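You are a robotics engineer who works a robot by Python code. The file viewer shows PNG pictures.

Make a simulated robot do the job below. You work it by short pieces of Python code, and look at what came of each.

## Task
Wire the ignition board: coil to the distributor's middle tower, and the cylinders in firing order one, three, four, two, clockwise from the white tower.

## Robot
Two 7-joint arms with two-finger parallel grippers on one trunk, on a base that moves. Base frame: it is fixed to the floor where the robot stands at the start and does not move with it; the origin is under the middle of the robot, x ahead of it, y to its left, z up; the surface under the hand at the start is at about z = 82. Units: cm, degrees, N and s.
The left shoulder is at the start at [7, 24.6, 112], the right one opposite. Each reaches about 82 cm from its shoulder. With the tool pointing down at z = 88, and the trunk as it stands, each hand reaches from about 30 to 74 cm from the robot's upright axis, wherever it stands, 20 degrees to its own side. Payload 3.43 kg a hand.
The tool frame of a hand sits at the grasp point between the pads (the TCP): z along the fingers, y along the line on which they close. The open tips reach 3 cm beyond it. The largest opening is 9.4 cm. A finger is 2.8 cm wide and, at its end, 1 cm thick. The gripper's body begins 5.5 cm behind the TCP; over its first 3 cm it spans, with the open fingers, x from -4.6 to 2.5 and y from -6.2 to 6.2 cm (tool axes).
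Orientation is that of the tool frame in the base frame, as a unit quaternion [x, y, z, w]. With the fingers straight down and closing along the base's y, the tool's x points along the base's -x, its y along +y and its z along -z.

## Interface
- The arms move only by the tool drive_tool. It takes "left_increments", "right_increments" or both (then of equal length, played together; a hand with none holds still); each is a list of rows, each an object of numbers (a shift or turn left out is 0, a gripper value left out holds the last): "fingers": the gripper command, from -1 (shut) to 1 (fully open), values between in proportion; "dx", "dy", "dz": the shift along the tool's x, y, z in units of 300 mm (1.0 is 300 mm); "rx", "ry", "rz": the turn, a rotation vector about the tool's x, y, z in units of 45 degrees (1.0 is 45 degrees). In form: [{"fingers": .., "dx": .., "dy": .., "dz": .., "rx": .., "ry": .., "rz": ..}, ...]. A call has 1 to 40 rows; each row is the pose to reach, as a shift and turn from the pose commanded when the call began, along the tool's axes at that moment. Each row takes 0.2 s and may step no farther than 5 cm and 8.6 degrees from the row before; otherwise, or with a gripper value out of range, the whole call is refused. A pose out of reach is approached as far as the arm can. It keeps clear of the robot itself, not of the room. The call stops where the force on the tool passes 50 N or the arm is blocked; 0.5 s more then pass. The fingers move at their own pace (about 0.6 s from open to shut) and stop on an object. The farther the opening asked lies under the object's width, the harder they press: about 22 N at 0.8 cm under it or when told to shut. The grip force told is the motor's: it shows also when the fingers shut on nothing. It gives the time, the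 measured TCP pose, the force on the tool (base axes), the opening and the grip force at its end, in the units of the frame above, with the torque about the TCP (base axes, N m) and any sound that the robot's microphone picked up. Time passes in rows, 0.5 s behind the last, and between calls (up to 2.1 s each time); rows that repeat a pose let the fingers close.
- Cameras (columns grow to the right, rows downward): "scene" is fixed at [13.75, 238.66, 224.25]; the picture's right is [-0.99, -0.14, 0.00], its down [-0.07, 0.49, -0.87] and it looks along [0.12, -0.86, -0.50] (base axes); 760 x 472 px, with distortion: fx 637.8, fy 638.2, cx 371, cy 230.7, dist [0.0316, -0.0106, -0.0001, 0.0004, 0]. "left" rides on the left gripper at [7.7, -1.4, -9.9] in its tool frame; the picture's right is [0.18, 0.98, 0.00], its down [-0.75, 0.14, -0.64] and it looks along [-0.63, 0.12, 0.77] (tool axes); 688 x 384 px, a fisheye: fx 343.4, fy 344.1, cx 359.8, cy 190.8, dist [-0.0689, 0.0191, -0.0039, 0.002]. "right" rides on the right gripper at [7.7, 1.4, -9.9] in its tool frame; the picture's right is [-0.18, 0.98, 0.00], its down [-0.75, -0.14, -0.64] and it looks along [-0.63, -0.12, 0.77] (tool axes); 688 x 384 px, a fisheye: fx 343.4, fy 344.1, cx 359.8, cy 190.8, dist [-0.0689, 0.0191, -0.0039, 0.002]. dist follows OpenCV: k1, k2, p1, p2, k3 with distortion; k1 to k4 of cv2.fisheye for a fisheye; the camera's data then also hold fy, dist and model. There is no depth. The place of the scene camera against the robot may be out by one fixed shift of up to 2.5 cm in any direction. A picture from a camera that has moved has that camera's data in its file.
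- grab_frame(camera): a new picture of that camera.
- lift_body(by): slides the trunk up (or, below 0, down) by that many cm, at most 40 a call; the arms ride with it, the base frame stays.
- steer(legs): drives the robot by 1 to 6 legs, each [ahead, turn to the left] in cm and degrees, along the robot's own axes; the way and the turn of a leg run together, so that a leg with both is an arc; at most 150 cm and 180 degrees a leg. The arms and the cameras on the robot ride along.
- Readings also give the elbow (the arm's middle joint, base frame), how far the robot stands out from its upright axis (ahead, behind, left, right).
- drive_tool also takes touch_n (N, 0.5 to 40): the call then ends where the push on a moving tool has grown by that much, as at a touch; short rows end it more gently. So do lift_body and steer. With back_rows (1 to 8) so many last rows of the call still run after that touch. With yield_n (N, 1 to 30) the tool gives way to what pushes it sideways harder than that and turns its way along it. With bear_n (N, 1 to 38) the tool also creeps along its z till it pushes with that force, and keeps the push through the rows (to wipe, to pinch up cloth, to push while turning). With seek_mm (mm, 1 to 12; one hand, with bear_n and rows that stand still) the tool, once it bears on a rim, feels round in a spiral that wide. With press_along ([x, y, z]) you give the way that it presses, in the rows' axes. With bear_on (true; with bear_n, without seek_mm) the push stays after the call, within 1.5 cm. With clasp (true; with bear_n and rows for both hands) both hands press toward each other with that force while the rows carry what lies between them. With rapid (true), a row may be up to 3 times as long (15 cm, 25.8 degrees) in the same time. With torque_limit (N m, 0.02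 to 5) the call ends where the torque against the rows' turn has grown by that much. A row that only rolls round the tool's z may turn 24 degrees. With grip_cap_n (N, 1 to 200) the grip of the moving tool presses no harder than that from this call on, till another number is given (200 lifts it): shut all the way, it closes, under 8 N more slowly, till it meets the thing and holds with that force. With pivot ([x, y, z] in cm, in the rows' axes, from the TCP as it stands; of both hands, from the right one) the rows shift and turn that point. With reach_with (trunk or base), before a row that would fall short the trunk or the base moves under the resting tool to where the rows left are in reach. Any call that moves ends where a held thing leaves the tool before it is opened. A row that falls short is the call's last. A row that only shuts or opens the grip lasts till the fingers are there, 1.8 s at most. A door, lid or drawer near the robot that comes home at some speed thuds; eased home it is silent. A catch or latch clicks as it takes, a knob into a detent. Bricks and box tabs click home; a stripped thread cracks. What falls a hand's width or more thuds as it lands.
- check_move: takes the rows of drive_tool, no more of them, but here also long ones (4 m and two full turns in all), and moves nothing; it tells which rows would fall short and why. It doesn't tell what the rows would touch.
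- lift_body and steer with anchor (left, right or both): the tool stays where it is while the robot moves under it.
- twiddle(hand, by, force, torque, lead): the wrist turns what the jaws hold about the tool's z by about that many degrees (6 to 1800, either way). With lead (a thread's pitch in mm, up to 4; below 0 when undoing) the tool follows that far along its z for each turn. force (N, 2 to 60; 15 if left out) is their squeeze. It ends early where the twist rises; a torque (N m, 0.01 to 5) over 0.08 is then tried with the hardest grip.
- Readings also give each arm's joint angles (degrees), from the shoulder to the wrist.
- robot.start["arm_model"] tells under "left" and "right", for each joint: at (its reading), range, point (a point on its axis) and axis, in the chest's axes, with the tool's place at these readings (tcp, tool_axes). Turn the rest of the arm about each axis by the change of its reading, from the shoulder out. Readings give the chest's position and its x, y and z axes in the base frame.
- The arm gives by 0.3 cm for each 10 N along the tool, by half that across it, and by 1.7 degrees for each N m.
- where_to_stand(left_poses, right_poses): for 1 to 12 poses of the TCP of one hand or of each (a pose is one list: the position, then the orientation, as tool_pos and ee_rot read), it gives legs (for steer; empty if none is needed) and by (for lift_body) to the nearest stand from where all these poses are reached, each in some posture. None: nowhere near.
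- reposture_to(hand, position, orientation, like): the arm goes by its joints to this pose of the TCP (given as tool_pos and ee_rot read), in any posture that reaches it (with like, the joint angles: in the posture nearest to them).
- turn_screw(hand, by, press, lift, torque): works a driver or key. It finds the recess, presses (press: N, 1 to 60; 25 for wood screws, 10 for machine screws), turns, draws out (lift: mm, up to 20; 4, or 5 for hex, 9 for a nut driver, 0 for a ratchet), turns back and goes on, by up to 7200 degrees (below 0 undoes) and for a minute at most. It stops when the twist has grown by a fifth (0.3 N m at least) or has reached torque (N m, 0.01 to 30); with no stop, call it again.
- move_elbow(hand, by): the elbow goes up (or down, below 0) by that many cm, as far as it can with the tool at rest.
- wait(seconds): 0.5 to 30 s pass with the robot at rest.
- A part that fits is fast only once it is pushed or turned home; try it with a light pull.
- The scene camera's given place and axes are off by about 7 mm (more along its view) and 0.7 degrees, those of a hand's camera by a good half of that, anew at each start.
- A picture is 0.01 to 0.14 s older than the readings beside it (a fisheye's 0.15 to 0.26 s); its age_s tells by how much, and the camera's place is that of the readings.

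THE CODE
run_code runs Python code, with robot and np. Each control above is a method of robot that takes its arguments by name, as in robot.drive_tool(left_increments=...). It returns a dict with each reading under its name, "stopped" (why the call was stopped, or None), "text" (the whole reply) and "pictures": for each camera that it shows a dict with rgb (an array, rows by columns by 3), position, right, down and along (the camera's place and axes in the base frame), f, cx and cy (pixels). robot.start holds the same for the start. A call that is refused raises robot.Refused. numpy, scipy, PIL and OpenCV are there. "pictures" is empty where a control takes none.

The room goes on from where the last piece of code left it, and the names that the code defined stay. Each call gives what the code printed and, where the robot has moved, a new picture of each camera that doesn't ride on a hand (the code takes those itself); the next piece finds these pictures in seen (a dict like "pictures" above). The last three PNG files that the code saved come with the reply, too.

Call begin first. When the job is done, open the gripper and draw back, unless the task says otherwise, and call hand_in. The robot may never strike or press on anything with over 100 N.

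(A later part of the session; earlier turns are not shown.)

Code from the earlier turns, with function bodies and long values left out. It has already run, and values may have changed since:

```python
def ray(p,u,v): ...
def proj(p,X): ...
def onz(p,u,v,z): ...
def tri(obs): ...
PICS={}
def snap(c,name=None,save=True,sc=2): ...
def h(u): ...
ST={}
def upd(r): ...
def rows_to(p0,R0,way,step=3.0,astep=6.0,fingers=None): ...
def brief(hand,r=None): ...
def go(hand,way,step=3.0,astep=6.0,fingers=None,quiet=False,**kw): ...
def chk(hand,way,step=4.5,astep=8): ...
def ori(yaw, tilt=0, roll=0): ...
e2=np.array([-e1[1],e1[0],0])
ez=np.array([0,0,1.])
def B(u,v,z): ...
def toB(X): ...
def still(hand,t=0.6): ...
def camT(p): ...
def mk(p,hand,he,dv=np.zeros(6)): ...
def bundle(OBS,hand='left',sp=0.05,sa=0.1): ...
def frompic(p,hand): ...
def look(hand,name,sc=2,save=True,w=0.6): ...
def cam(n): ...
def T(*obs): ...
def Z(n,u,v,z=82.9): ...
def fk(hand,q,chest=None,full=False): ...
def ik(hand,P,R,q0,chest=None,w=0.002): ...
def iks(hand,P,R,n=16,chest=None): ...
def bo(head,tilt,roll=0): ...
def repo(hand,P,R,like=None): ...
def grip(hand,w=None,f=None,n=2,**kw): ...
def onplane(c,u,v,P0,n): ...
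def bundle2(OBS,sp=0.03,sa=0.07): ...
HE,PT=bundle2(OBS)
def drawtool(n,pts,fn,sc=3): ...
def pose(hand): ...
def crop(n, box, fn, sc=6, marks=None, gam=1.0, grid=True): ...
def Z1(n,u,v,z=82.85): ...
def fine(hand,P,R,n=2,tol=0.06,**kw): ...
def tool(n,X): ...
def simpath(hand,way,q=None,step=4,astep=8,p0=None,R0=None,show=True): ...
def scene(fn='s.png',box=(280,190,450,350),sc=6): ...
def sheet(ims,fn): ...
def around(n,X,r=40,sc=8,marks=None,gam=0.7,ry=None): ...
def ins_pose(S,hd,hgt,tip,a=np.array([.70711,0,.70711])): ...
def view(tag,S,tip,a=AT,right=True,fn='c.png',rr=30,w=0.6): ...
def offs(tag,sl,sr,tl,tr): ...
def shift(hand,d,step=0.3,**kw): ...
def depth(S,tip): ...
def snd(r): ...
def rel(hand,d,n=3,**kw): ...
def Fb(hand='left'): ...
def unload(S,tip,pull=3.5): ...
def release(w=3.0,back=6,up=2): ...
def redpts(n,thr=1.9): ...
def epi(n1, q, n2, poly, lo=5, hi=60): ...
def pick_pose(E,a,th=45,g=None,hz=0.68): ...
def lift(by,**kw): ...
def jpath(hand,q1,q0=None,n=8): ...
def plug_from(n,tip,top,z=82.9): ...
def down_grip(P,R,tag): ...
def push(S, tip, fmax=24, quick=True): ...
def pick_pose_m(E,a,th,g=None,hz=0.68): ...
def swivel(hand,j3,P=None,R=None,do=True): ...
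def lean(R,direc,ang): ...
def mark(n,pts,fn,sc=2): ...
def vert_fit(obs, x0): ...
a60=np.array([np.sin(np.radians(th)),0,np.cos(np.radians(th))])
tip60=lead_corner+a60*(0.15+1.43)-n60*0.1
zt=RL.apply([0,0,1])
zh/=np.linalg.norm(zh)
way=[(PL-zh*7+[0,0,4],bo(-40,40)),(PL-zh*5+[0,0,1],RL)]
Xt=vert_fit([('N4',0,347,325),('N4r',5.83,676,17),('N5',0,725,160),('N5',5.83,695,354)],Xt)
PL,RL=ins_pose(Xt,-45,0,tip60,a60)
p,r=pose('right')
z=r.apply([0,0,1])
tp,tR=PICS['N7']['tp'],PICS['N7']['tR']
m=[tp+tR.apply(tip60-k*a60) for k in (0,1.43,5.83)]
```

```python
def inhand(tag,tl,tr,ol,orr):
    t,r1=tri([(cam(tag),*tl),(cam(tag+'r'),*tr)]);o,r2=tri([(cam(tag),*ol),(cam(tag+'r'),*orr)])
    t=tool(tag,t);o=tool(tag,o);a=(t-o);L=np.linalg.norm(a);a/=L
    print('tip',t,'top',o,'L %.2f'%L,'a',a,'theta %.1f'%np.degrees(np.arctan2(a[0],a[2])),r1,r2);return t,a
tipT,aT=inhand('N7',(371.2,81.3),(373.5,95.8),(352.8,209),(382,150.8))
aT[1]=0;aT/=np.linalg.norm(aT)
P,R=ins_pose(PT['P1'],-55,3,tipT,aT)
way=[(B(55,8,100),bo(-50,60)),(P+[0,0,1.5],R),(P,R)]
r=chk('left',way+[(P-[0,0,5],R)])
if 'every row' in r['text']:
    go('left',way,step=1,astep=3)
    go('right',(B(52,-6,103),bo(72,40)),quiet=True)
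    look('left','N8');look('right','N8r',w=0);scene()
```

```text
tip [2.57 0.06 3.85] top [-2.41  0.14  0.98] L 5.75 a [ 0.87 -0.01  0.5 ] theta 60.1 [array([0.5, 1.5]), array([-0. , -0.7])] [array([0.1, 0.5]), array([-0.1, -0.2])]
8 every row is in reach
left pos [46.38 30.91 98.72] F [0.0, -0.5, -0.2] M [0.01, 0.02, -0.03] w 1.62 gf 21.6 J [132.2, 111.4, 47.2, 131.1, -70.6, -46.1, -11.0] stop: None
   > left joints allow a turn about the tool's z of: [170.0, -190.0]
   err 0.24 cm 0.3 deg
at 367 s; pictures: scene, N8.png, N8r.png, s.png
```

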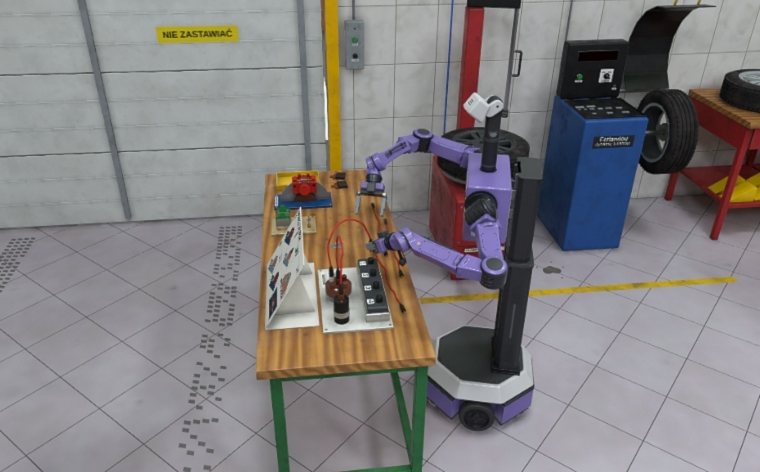

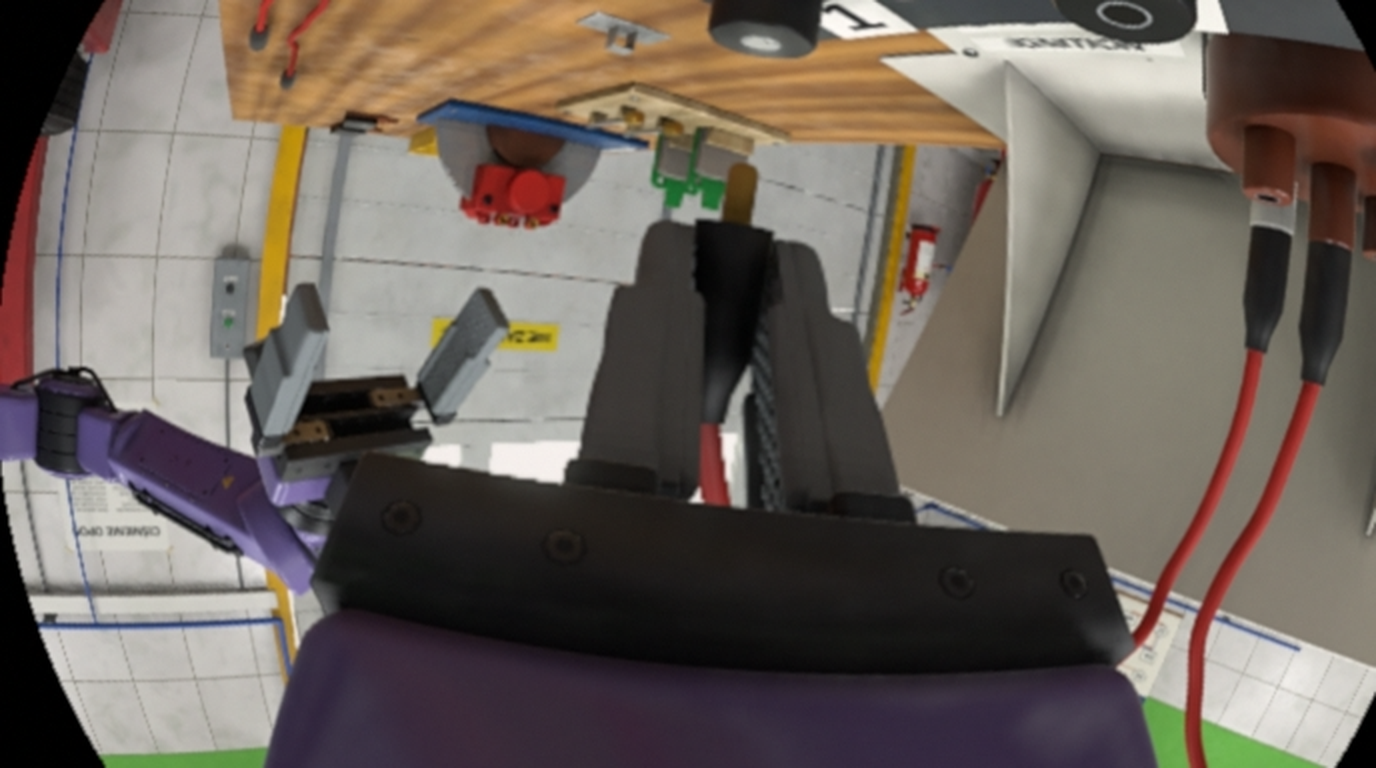

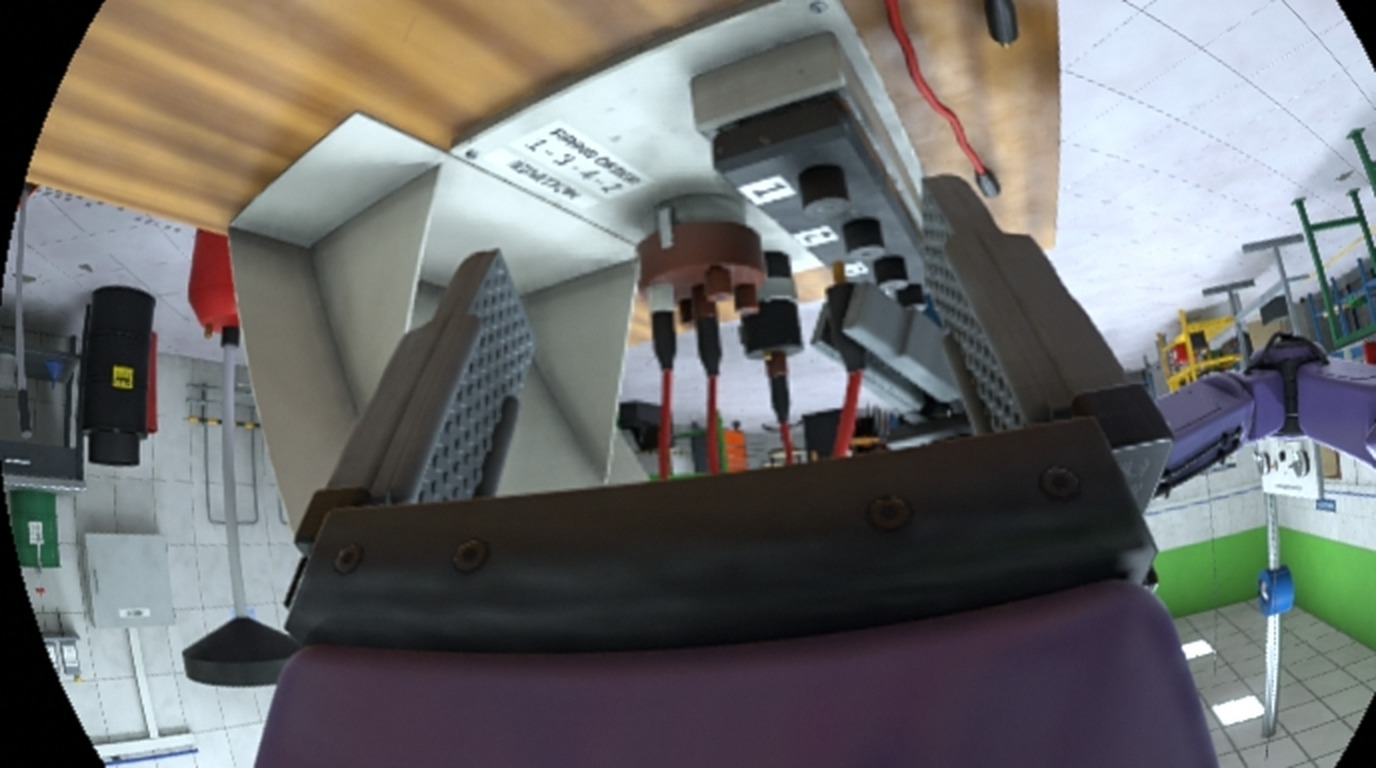

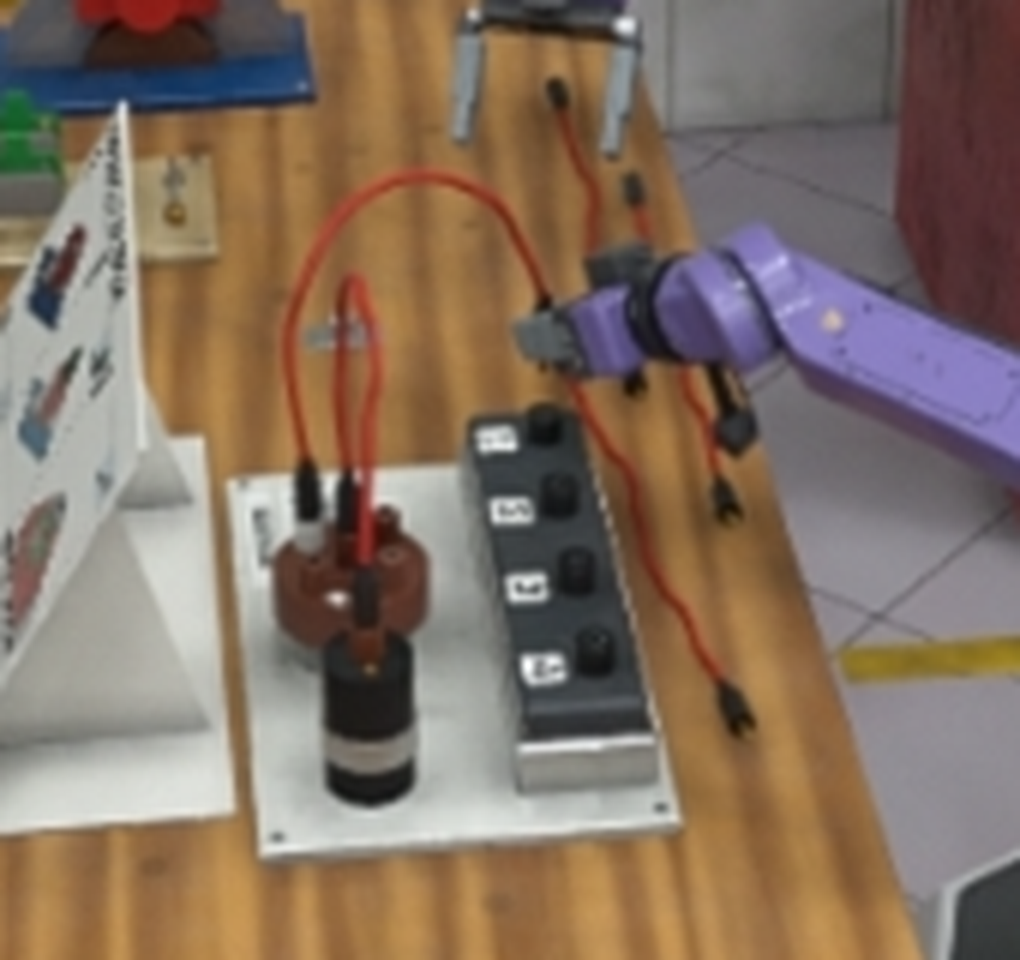

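```python
print('elbow',toB(np.array(ST['left_elbow'])))
P,R=ins_pose(PT['P1'],-55,0.7,tipT,aT)
go('left',(P,R),step=0.5,touch_n=4,quiet=True)
view('N9',PT['P1'],tipT,aT,rr=24)
```

```text
elbow [ 16.51  50.04 104.77]
tip-socket (bench) [ 0.14 -0.05  0.49] axis [-0.01  0.   -1.  ] F [ 0.6  -0.07 -0.1 ] socket px [371.84  71.57] tip px [371.68  82.76]
at 370 s; pictures: scene, c.png
```

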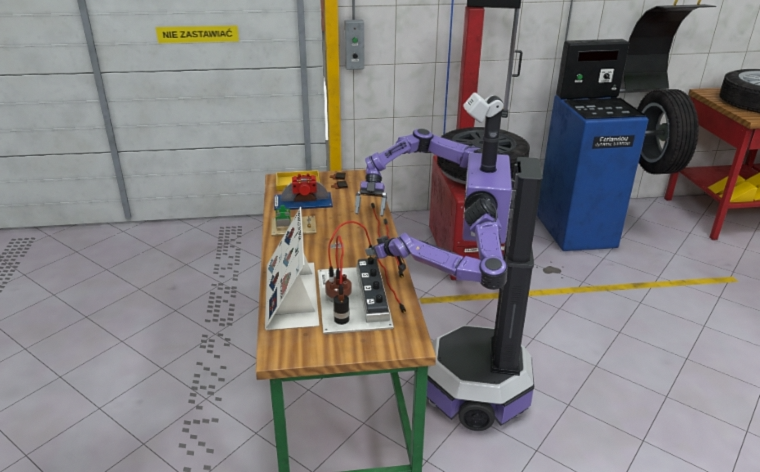

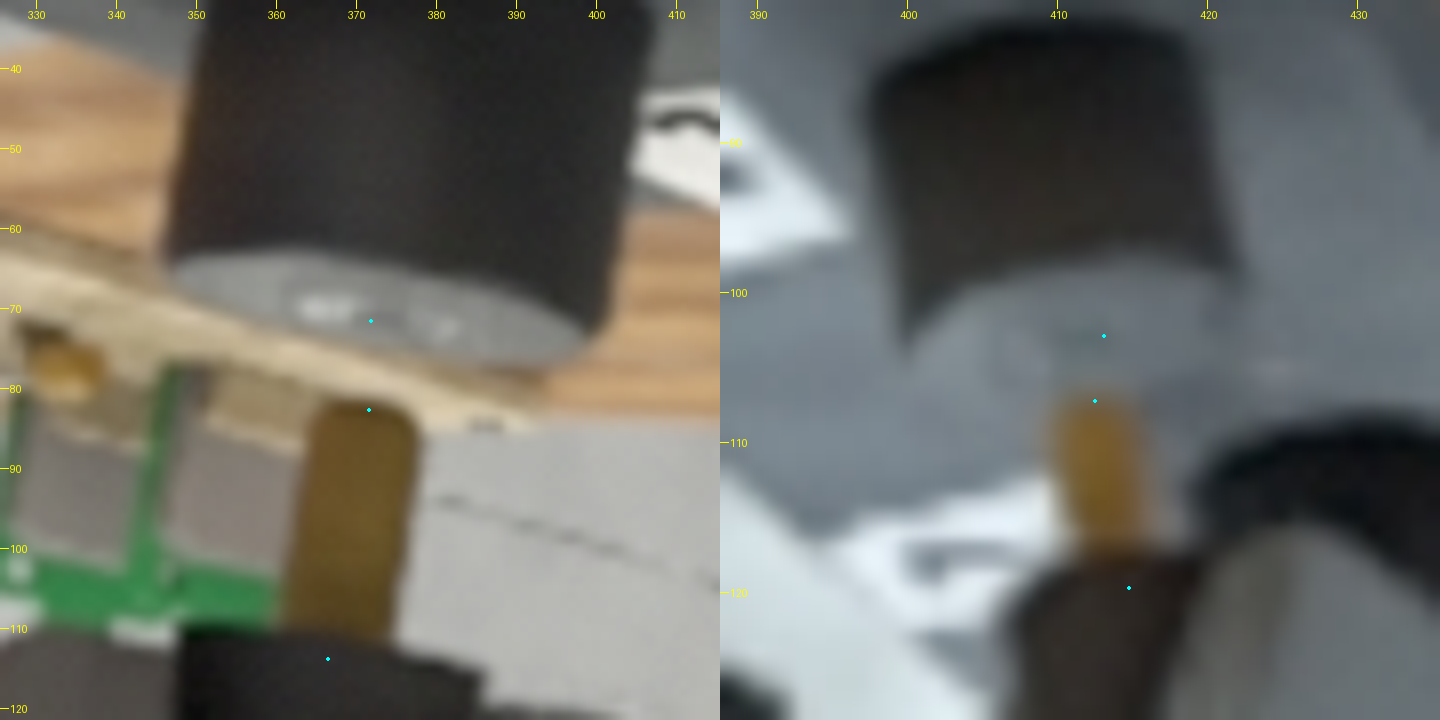

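```python
d=offs('N9',(373.2,70.0),(411.2,102.5),(371.3,81.5),(412.2,106.6))
shift('left',[d[0],d[1],-0.15],quiet=True)
ok=push(PT['P1'],tipT);print(ok)
view('N10',PT['P1'],tipT,aT,rr=24)
```

```text
socket [54.3  15.09 91.44] tip [54.29 15.08 91.96] socket-tip [ 0.01  0.01 -0.52] [array([0.3, 0.6]), array([ 0.1, -0.3])] [array([0., 0.]), array([ 0., -0.])]
left pos [46.22 30.83 95.49] F [1.0, -0.3, -0.4] M [0.0, -0.01, 0.03] w 1.63 gf 22.1 J [130.8, 111.3, 42.5, 130.0, -73.0, -41.1, -15.3] stop: stopped in row 10 (left hand): the force on the tool changed by as much as was asked; the commanded pose now lies on the row's line, as far along as the tool got
   > left joints allow a turn about the tool's z of: [160.0, -190.0]
   > stopped in row 10 (left hand): the force on the tool changed by as much as was asked; the commanded pose now lies on the row's line, as far along as the tool got
   err 1.19 cm 0.2 deg
guard [-0.07 -0.07 -0.22] [ 0.88 -0.56 -0.4 ]
stopped on the rim
False
tip-socket (bench) [-0.02 -0.08 -0.25] axis [-0.  0. -1.] F [0.82 0.7  1.1 ] socket px [372.39  88.16] tip px [371.68  82.76]
at 373 s; pictures: scene, c.png
```

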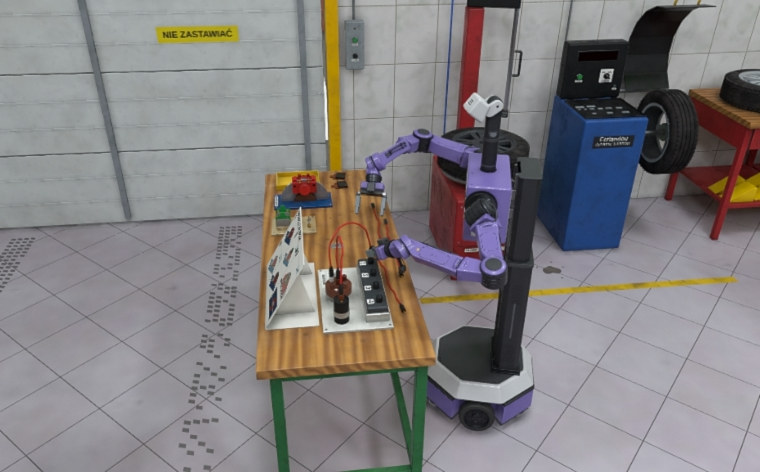

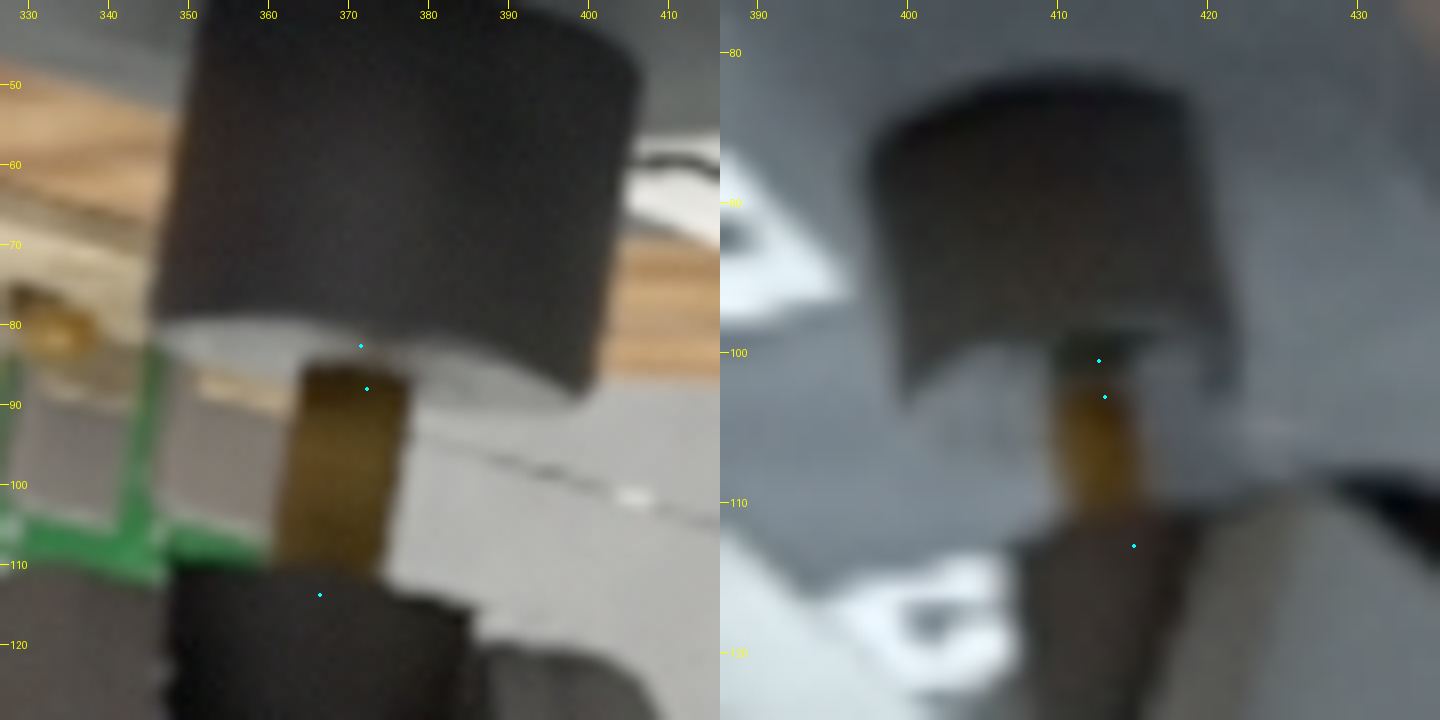

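```python
rel('left',B(0.12,0.02,0.1))
ok=push(PT['P1'],tipT);print(ok)
view('N11',PT['P1'],tipT,aT,rr=24)
```

```text
left pos [46.43 30.86 94.9 ] F [0.9, -1.6, -0.3] M [-0.04, -0.04, -0.03] w 1.63 gf 21.4 J [130.6, 110.9, 41.5, 129.5, -73.2, -39.8, -16.5] stop: stopped in row 14 (left hand): the force on the tool changed by as much as was asked; the commanded pose now lies on the row's line, as far along as the tool got
   > left joints allow a turn about the tool's z of: [160.0, -190.0]
   > stopped in row 14 (left hand): the force on the tool changed by as much as was asked; the commanded pose now lies on the row's line, as far along as the tool got
   err 1.15 cm 0.2 deg
guard [ 0.04 -0.12 -0.86] [ 0.42 -1.79 -0.3 ]
   [-0.07 -0.11 -0.78] [0.93 0.36 6.2 ] []
   [ 0.03 -0.11 -0.93] [-0.64  1.02  8.9 ] []
   [ 0.03 -0.12 -0.98] [-1.4   1.65 11.7 ] []
   [ 0.1  -0.11 -1.25] [ 1.4  -0.19 10.1 ] ['heard: snap']
  home [ 0.08 -0.02 -1.4 ] [-0.87 -1.94 12.2 ] []
True
tip-socket (bench) [ 0.08 -0.02 -1.4 ] axis [ 0.   -0.01 -1.  ] F [-1.09 -0.52 12.9 ] socket px [365.39 113.03] tip px [371.68  82.76]
at 382 s; pictures: scene, c.png
```

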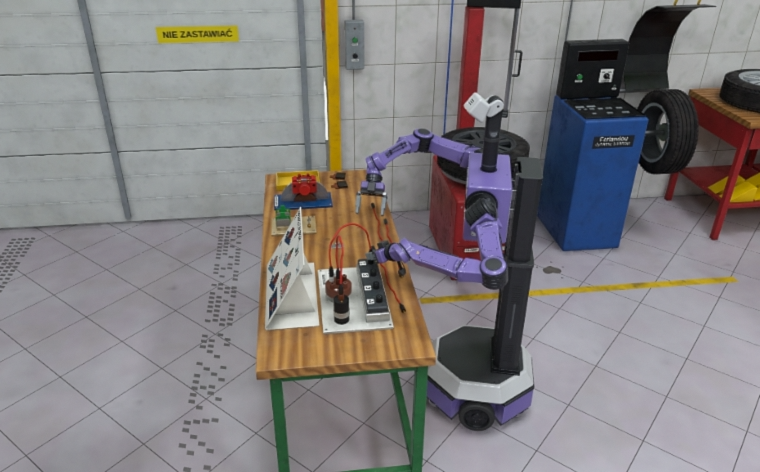

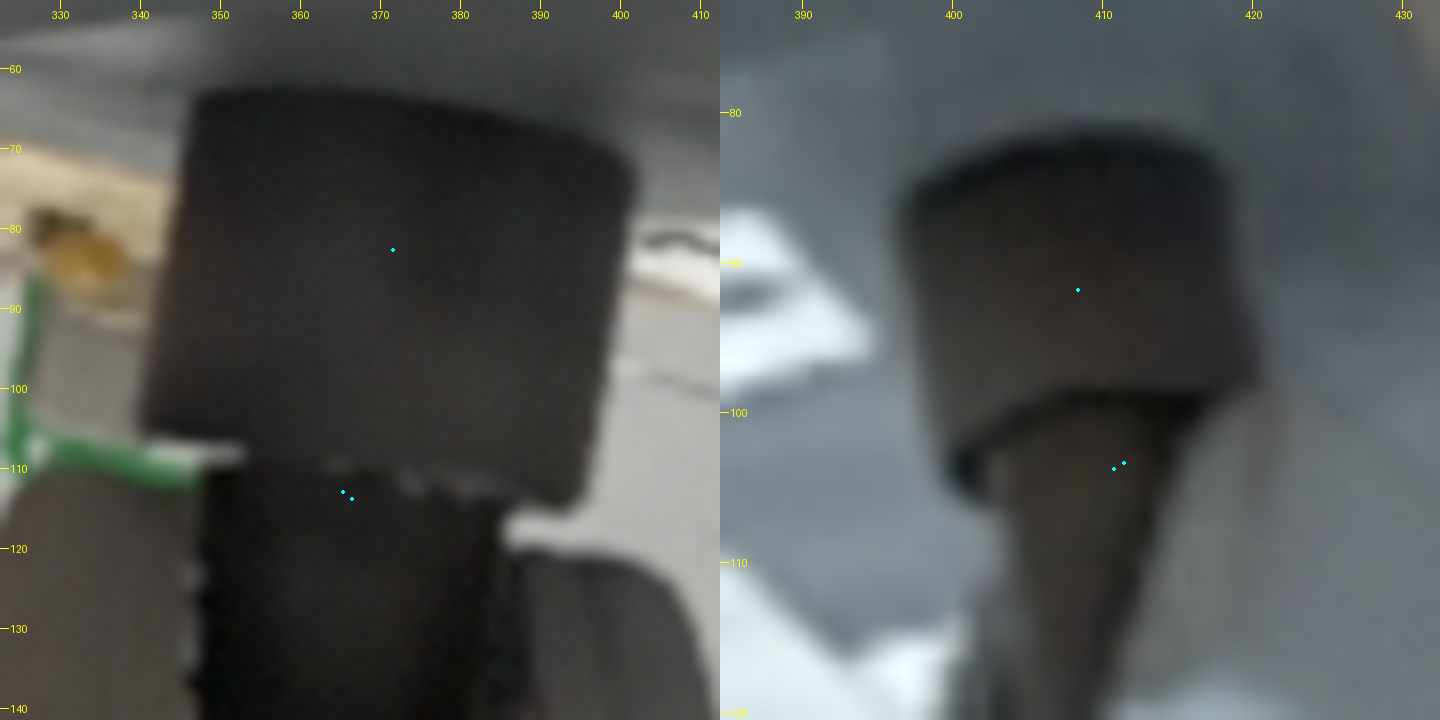

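```python
r=rel('left',[0,0,-0.25]);print(depth(PT['P1'],tipT),Fb(),snd(r))
view('N12',PT['P1'],tipT,aT,rr=24)
unload(PT['P1'],tipT)
release(3.2,6,3)
look('left','N13');scene()
```

```text
[-0.03 -0.01 -1.35] [ 1.07 -1.35 18.3 ] []
tip-socket (bench) [-0.04 -0.   -1.36] axis [ 0.01 -0.01 -1.  ] F [ 1.11 -1.57 17.4 ] socket px [367.44 112.45] tip px [371.68  82.76]
   [ 0.03 -0.06 -1.41] [-0.63 -1.48  4.5 ] []
   [ 0.08 -0.1  -1.26] [-0.81 -1.74 -4.9 ] []
pull [ 0.01 -0.04 -1.35] [-2.68 -0.27 -6.6 ]
rest [ 0.1  -0.09 -1.24] [-1.43  0.1   1.9 ] []
left pos [46.36 30.79 94.22] F [-0.2, -0.7, 0.1] M [-0.03, -0.02, -0.04] w 3.23 gf 0.0 J [130.2, 110.7, 40.4, 129.1, -73.5, -38.3, -17.9] stop: None
   > left joints allow a turn about the tool's z of: [160.0, -200.0]
left pos [ 42.47  34.15 100.11] F [0.3, 0.7, 0.6] M [0.0, 0.01, -0.01] w 3.23 gf 0.0 J [126.7, 122.1, 58.2, 133.9, -60.7, -56.8, -15.7] stop: None
   > left joints allow a turn about the tool's z of: [170.0, -300.0]
   err 0.13 cm 0.1 deg
at 392 s; pictures: scene, c.png, N13.png, s.png
```

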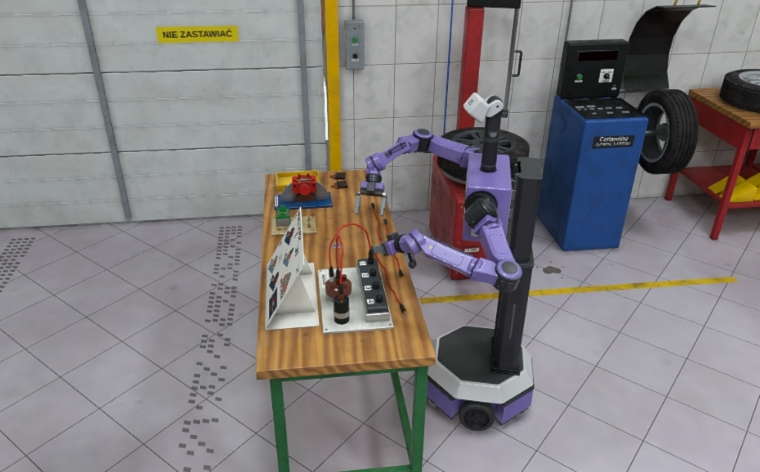

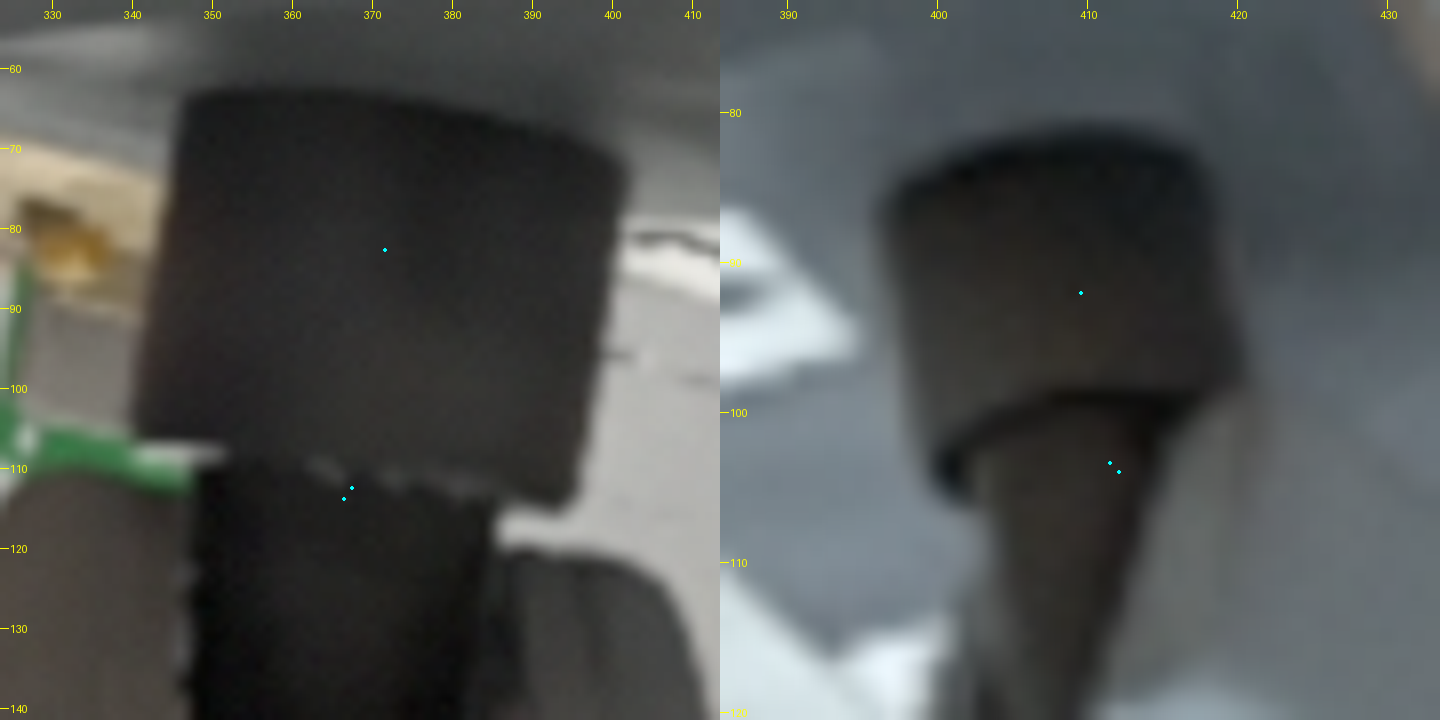

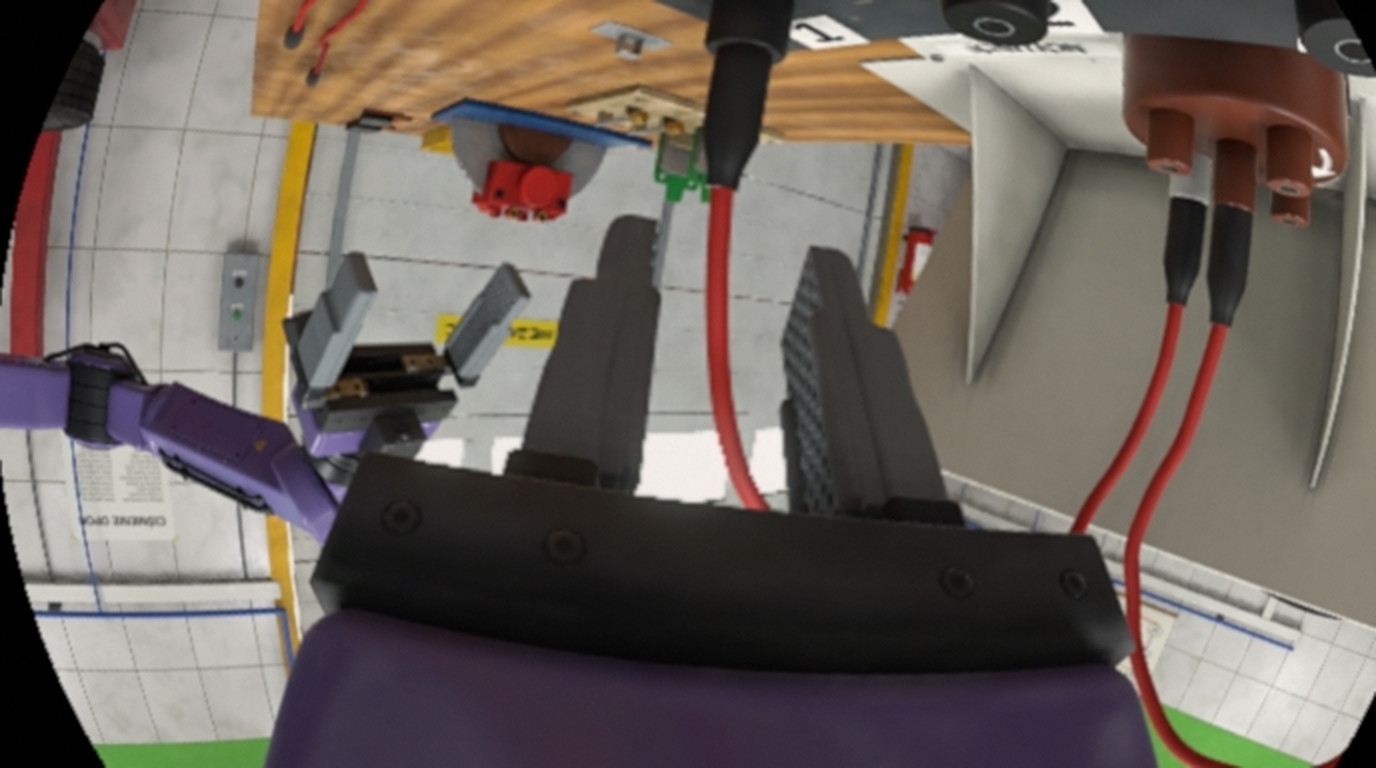

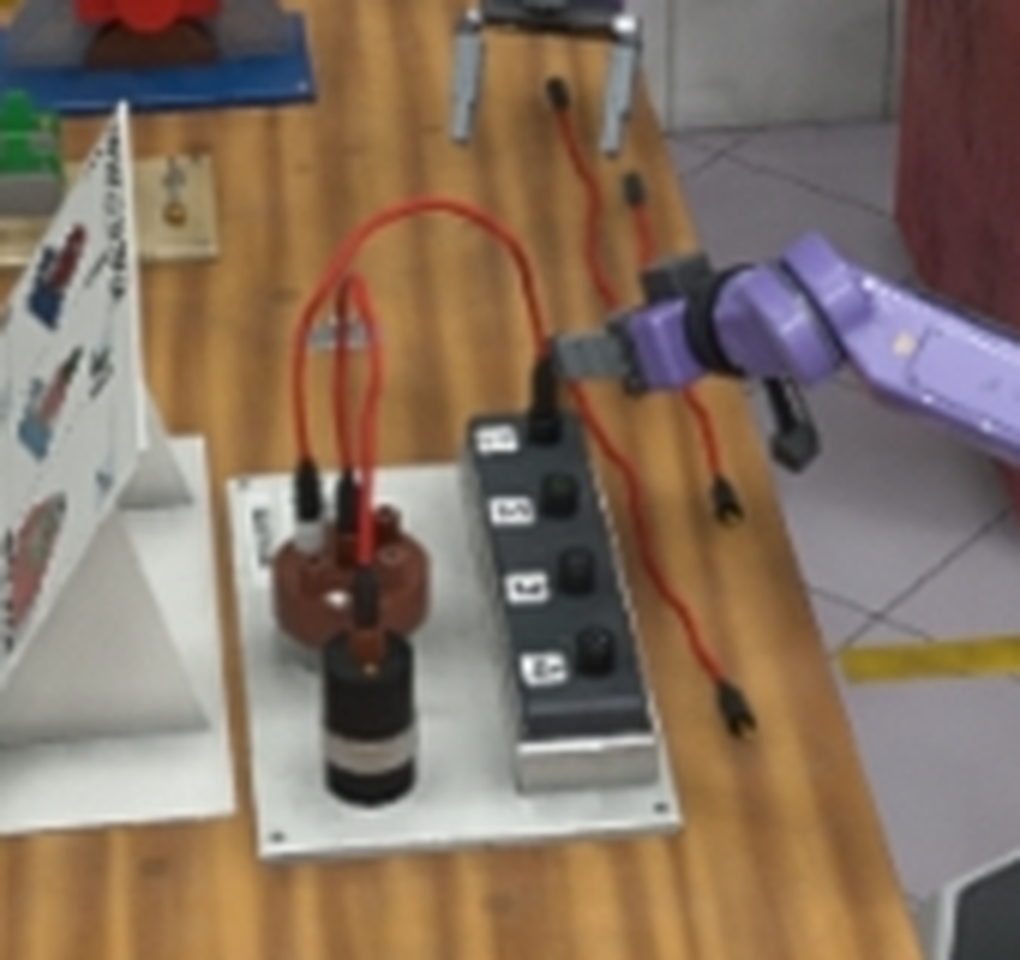

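```python
go('right',[(B(46,-22,108),bo(70,28)),(B(38,-42,112),bo(65,20))],quiet=True)
print(T(('B1',1059,105),('H1',0,0))[0] if 0 else Z('B1',1059,105),Z('B1',937,63))
P,R=pick_pose(B(41.6,15.9,82.87),e2,45,hz=0.68)
way=[(B(45,24,102),bo(-70,30)),(B(42,18,100),bo(-88,-15)),(P+[0,0,8],R),(P+[0,0,4],R)]
r=chk('left',way+[(P,R)]);simpath('left',way)
```

```text
[41.59 17.42 82.9 ] [41.65 11.61 82.9 ]
18 every row is in reach
[ 45.  24. 102.] [120. 111.  77. 132. -42. -99.   1.] maxerr 0.00 maxstep 8 elbow [ 15.  50. 108.]
[ 42.  18. 100.] [ 119.   73.   72.  133.  -30. -135.   37.] maxerr 0.00 maxstep 6 elbow [ 31.  45. 117.]
[41.6  12.64 93.3 ] [ 115.   36.   56.  120.  -25. -140.   56.] maxerr 0.00 maxstep 10 elbow [ 40.  30. 121.]
[41.6  12.64 89.3 ] [ 107.   35.   56.  118.  -33. -138.   57.] maxerr 0.00 maxstep 7 elbow [ 41.  29. 118.]
at 395 s; pictures: scene
```

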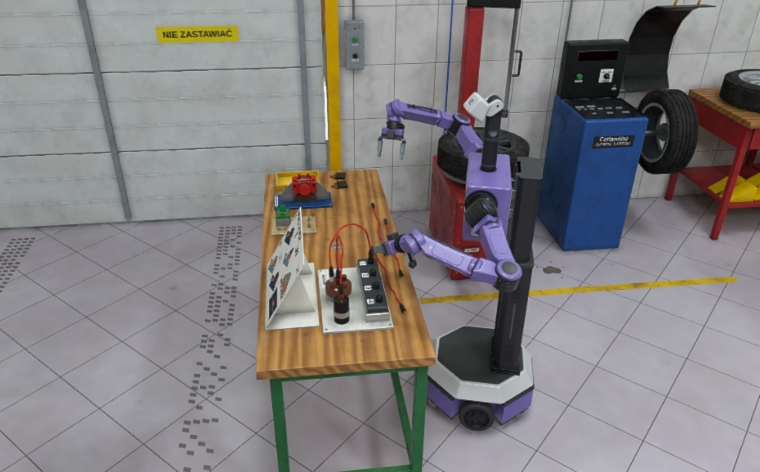

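```python
go('left',way,fingers=4/4.7-1)
look('left','O1')
```

```text
left pos [36.45 23.45 89.1 ] F [0.7, 0.4, 0.7] M [0.01, 0.01, -0.02] w 4.04 gf 0.1 J [108.3, 34.7, 55.8, 118.6, -31.6, -137.5, 56.5] stop: None
   > left joints allow a turn about the tool's z of: [250.0, -170.0]
   err 0.29 cm 0.5 deg
at 401 s; pictures: scene, O1.png
```

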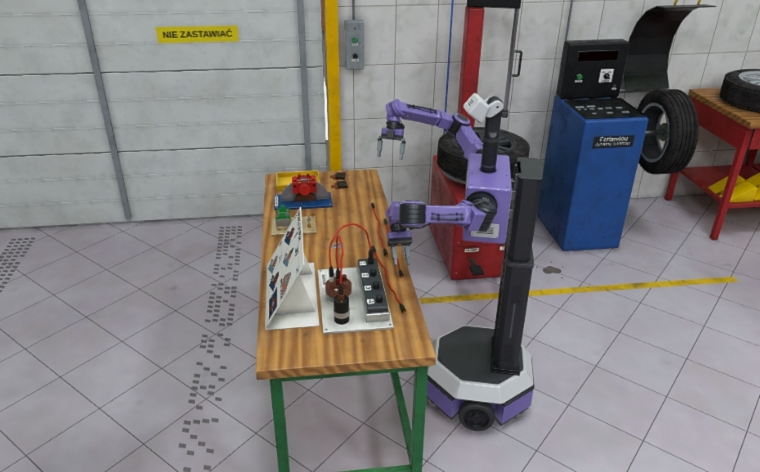

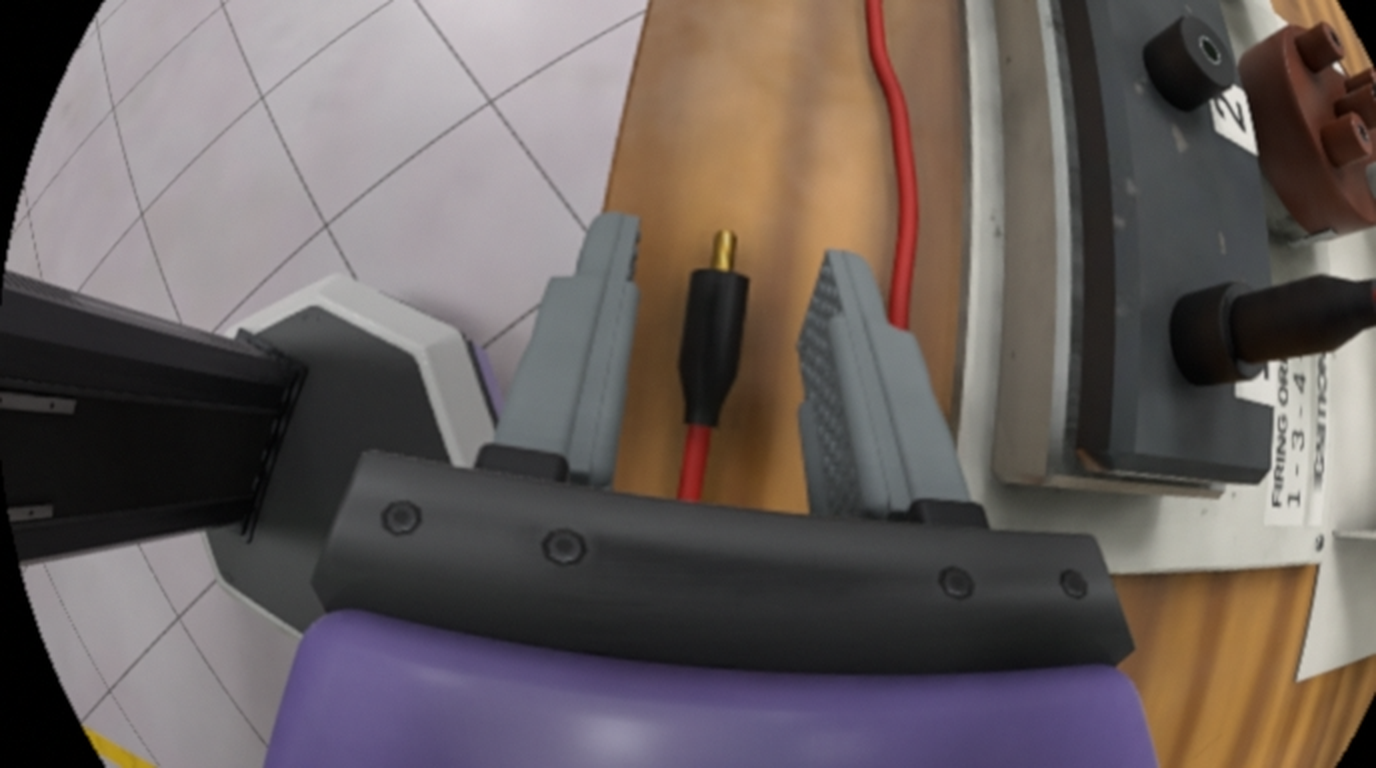

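```python
E,a=plug_from('O1',(726,229),(701,424))
P,R=pick_pose(E,a,45,hz=0.70)
go('left',(P+[0,0,0.9],R),step=0.8,quiet=True)
down_grip(P,R,'O2')
shift('left',[0,0,4],step=0.8)
look('left','O3')
tipT=np.array([1.55,0.05,4.95])
PD,RD3=ins_pose(PT['D3'],-35,3,tipT)
way=[(B(43,20,97),bo(-90,-35)),(B(45,31,100),bo(-90,0)),(B(46,41,100),bo(-85,42)),(B(56,32,101),bo(-55,45)),(PD+[0,0,1],RD3),(PD,RD3)]
chk('left',way+[(PD-[0,0,5],RD3)]);simpath('left',way)
```

```text
tip [41.61 17.35 82.9 ] top [41.64 11.51 82.9 ] len 5.84 dir [-0.  1.  0.]
at [ 0.02  0.01 -0.  ] None
left pos [36.58 23.68 85.28] F [0.4, 0.3, 0.2] M [0.0, 0.04, 0.02] w 1.65 gf 21.7 J [99.8, 34.7, 56.7, 115.4, -39.8, -135.2, 56.0] stop: None
   > left joints allow a turn about the tool's z of: [250.0, -170.0]
left pos [36.57 23.79 89.3 ] F [0.2, -0.1, -0.3] M [-0.03, -0.01, 0.0] w 1.65 gf 21.5 J [107.7, 35.5, 56.1, 118.4, -32.2, -137.8, 56.5] stop: None
   > left joints allow a turn about the tool's z of: [250.0, -170.0]
   err 0.12 cm 0.1 deg
24 every row is in reach
[43. 20. 97.] [ 123.   61.   57.  130.  -28. -146.   48.] maxerr 0.00 maxstep 9 elbow [ 34.  41. 119.]
[ 45.  31. 100.] [ 130.  103.   67.  126.  -34. -139.    5.] maxerr 0.00 maxstep 11 elbow [ 19.  50. 108.]
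[ 46.  41. 100.] [ 140.  120.   66.  100.  -16. -136.  -22.] maxerr 0.00 maxstep 6 elbow [ 14.  49. 102.]
[ 56.  32. 101.] [153. 116.  49. 110. -52. -94.  -8.] maxerr 0.00 maxstep 10 elbow [ 18.  48. 101.]
[63.44 26.78 99.99] [155.  98.  33. 109. -74. -63.  12.] maxerr 0.00 maxstep 11 elbow [ 23.  49. 108.]
[63.44 26.78 98.99] [154.  99.  32. 110. -75. -62.  12.] maxerr 0.00 maxstep 1 elbow [ 22.  49. 108.]
at 408 s; pictures: scene, O2.png, O3.png
```

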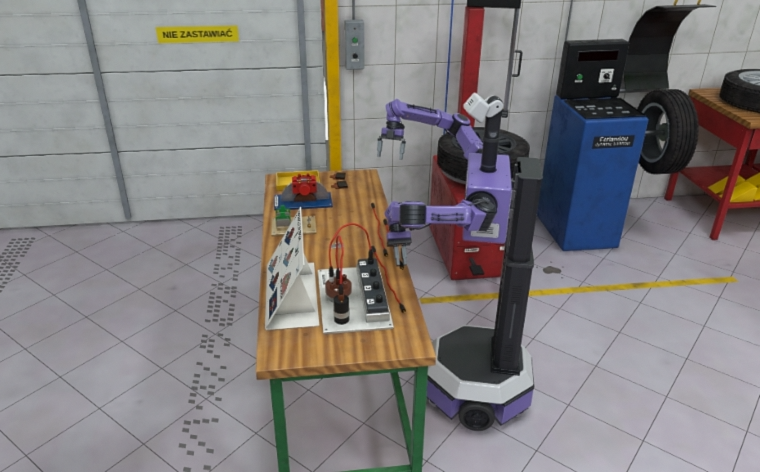

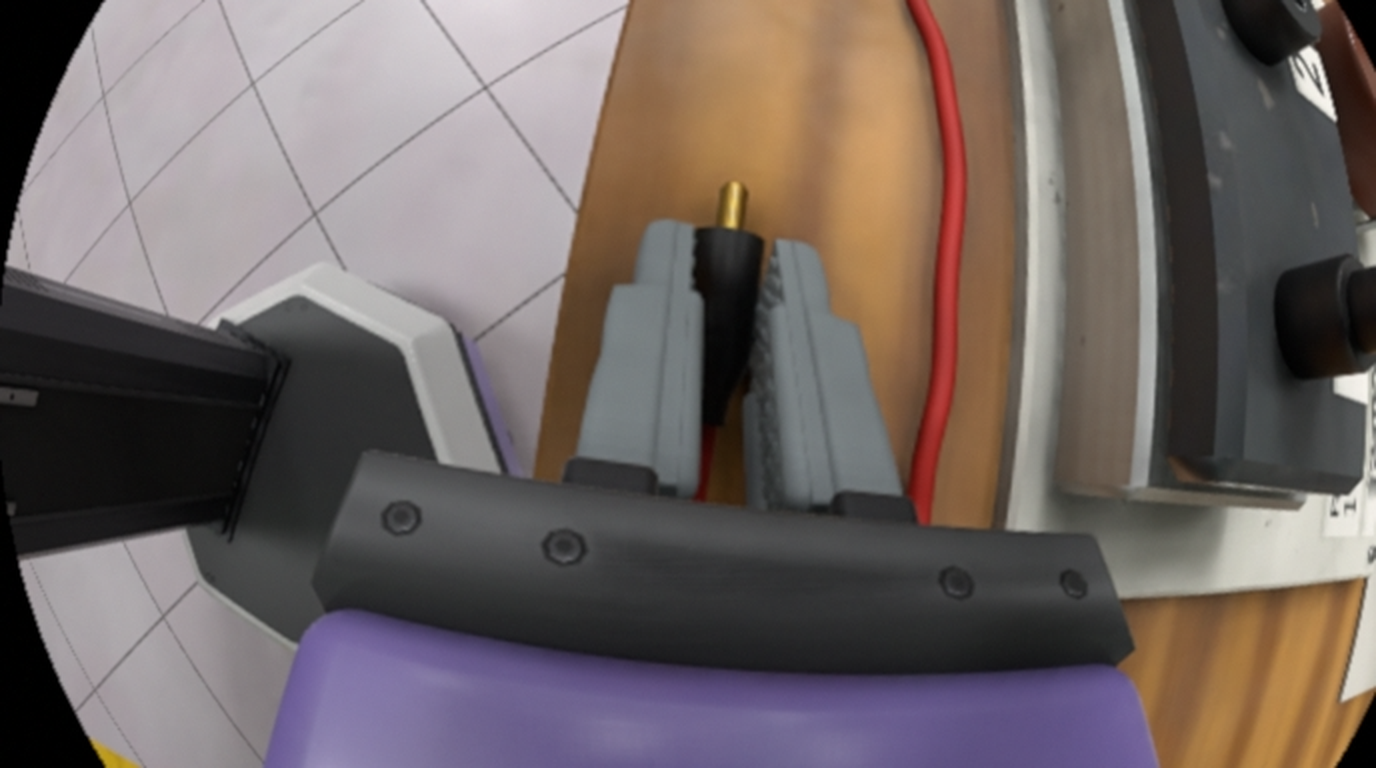

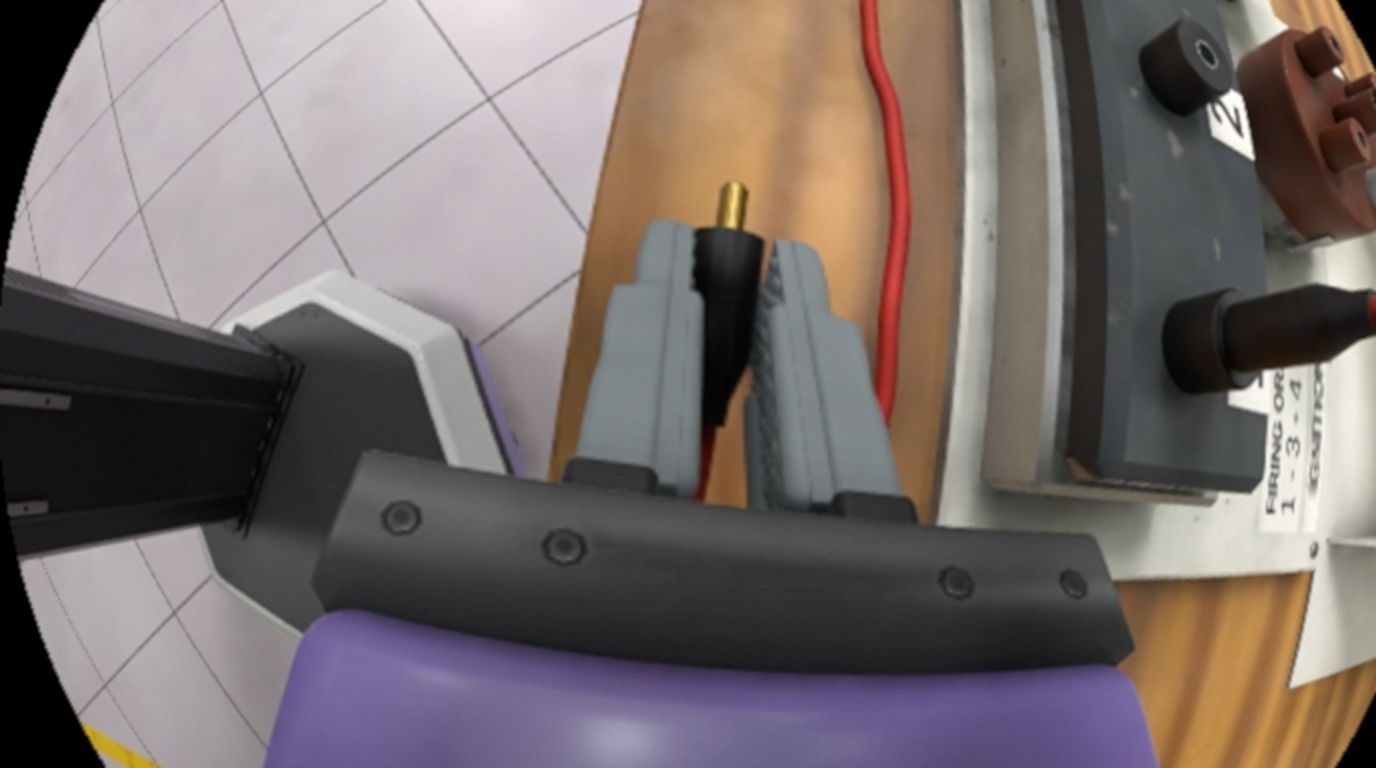

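```python
tipT=tool('O2',onz(cam('O2'),h(734.5),h(181),82.9));print(tipT)
go('left',way[:2],step=1.0,astep=2.5)
go('left',way[2:3],step=0.8,astep=2.5)
go('right',(B(44,-8,108),bo(85,32)),quiet=True)
look('right','O4r');scene()
```

```text
[1.67 0.05 5.06]
left pos [35.   42.3  99.72] F [0.0, -0.6, -1.3] M [0.05, 0.04, -0.05] w 1.65 gf 22.4 J [131.8, 102.9, 64.2, 126.4, -35.9, -137.3, 4.0] stop: None
   > left joints allow a turn about the tool's z of: [190.0, -170.0]
   err 0.14 cm 0.3 deg
left pos [32.79 52.26 99.77] F [0.4, 0.2, -0.7] M [0.07, -0.01, -0.01] w 1.65 gf 22.0 J [139.2, 120.7, 65.6, 99.7, -16.7, -134.1, -24.1] stop: None
   > left joints allow a turn about the tool's z of: [170.0, -280.0]
   err 0.23 cm 0.5 deg
at 422 s; pictures: scene, O4r.png, s.png
```

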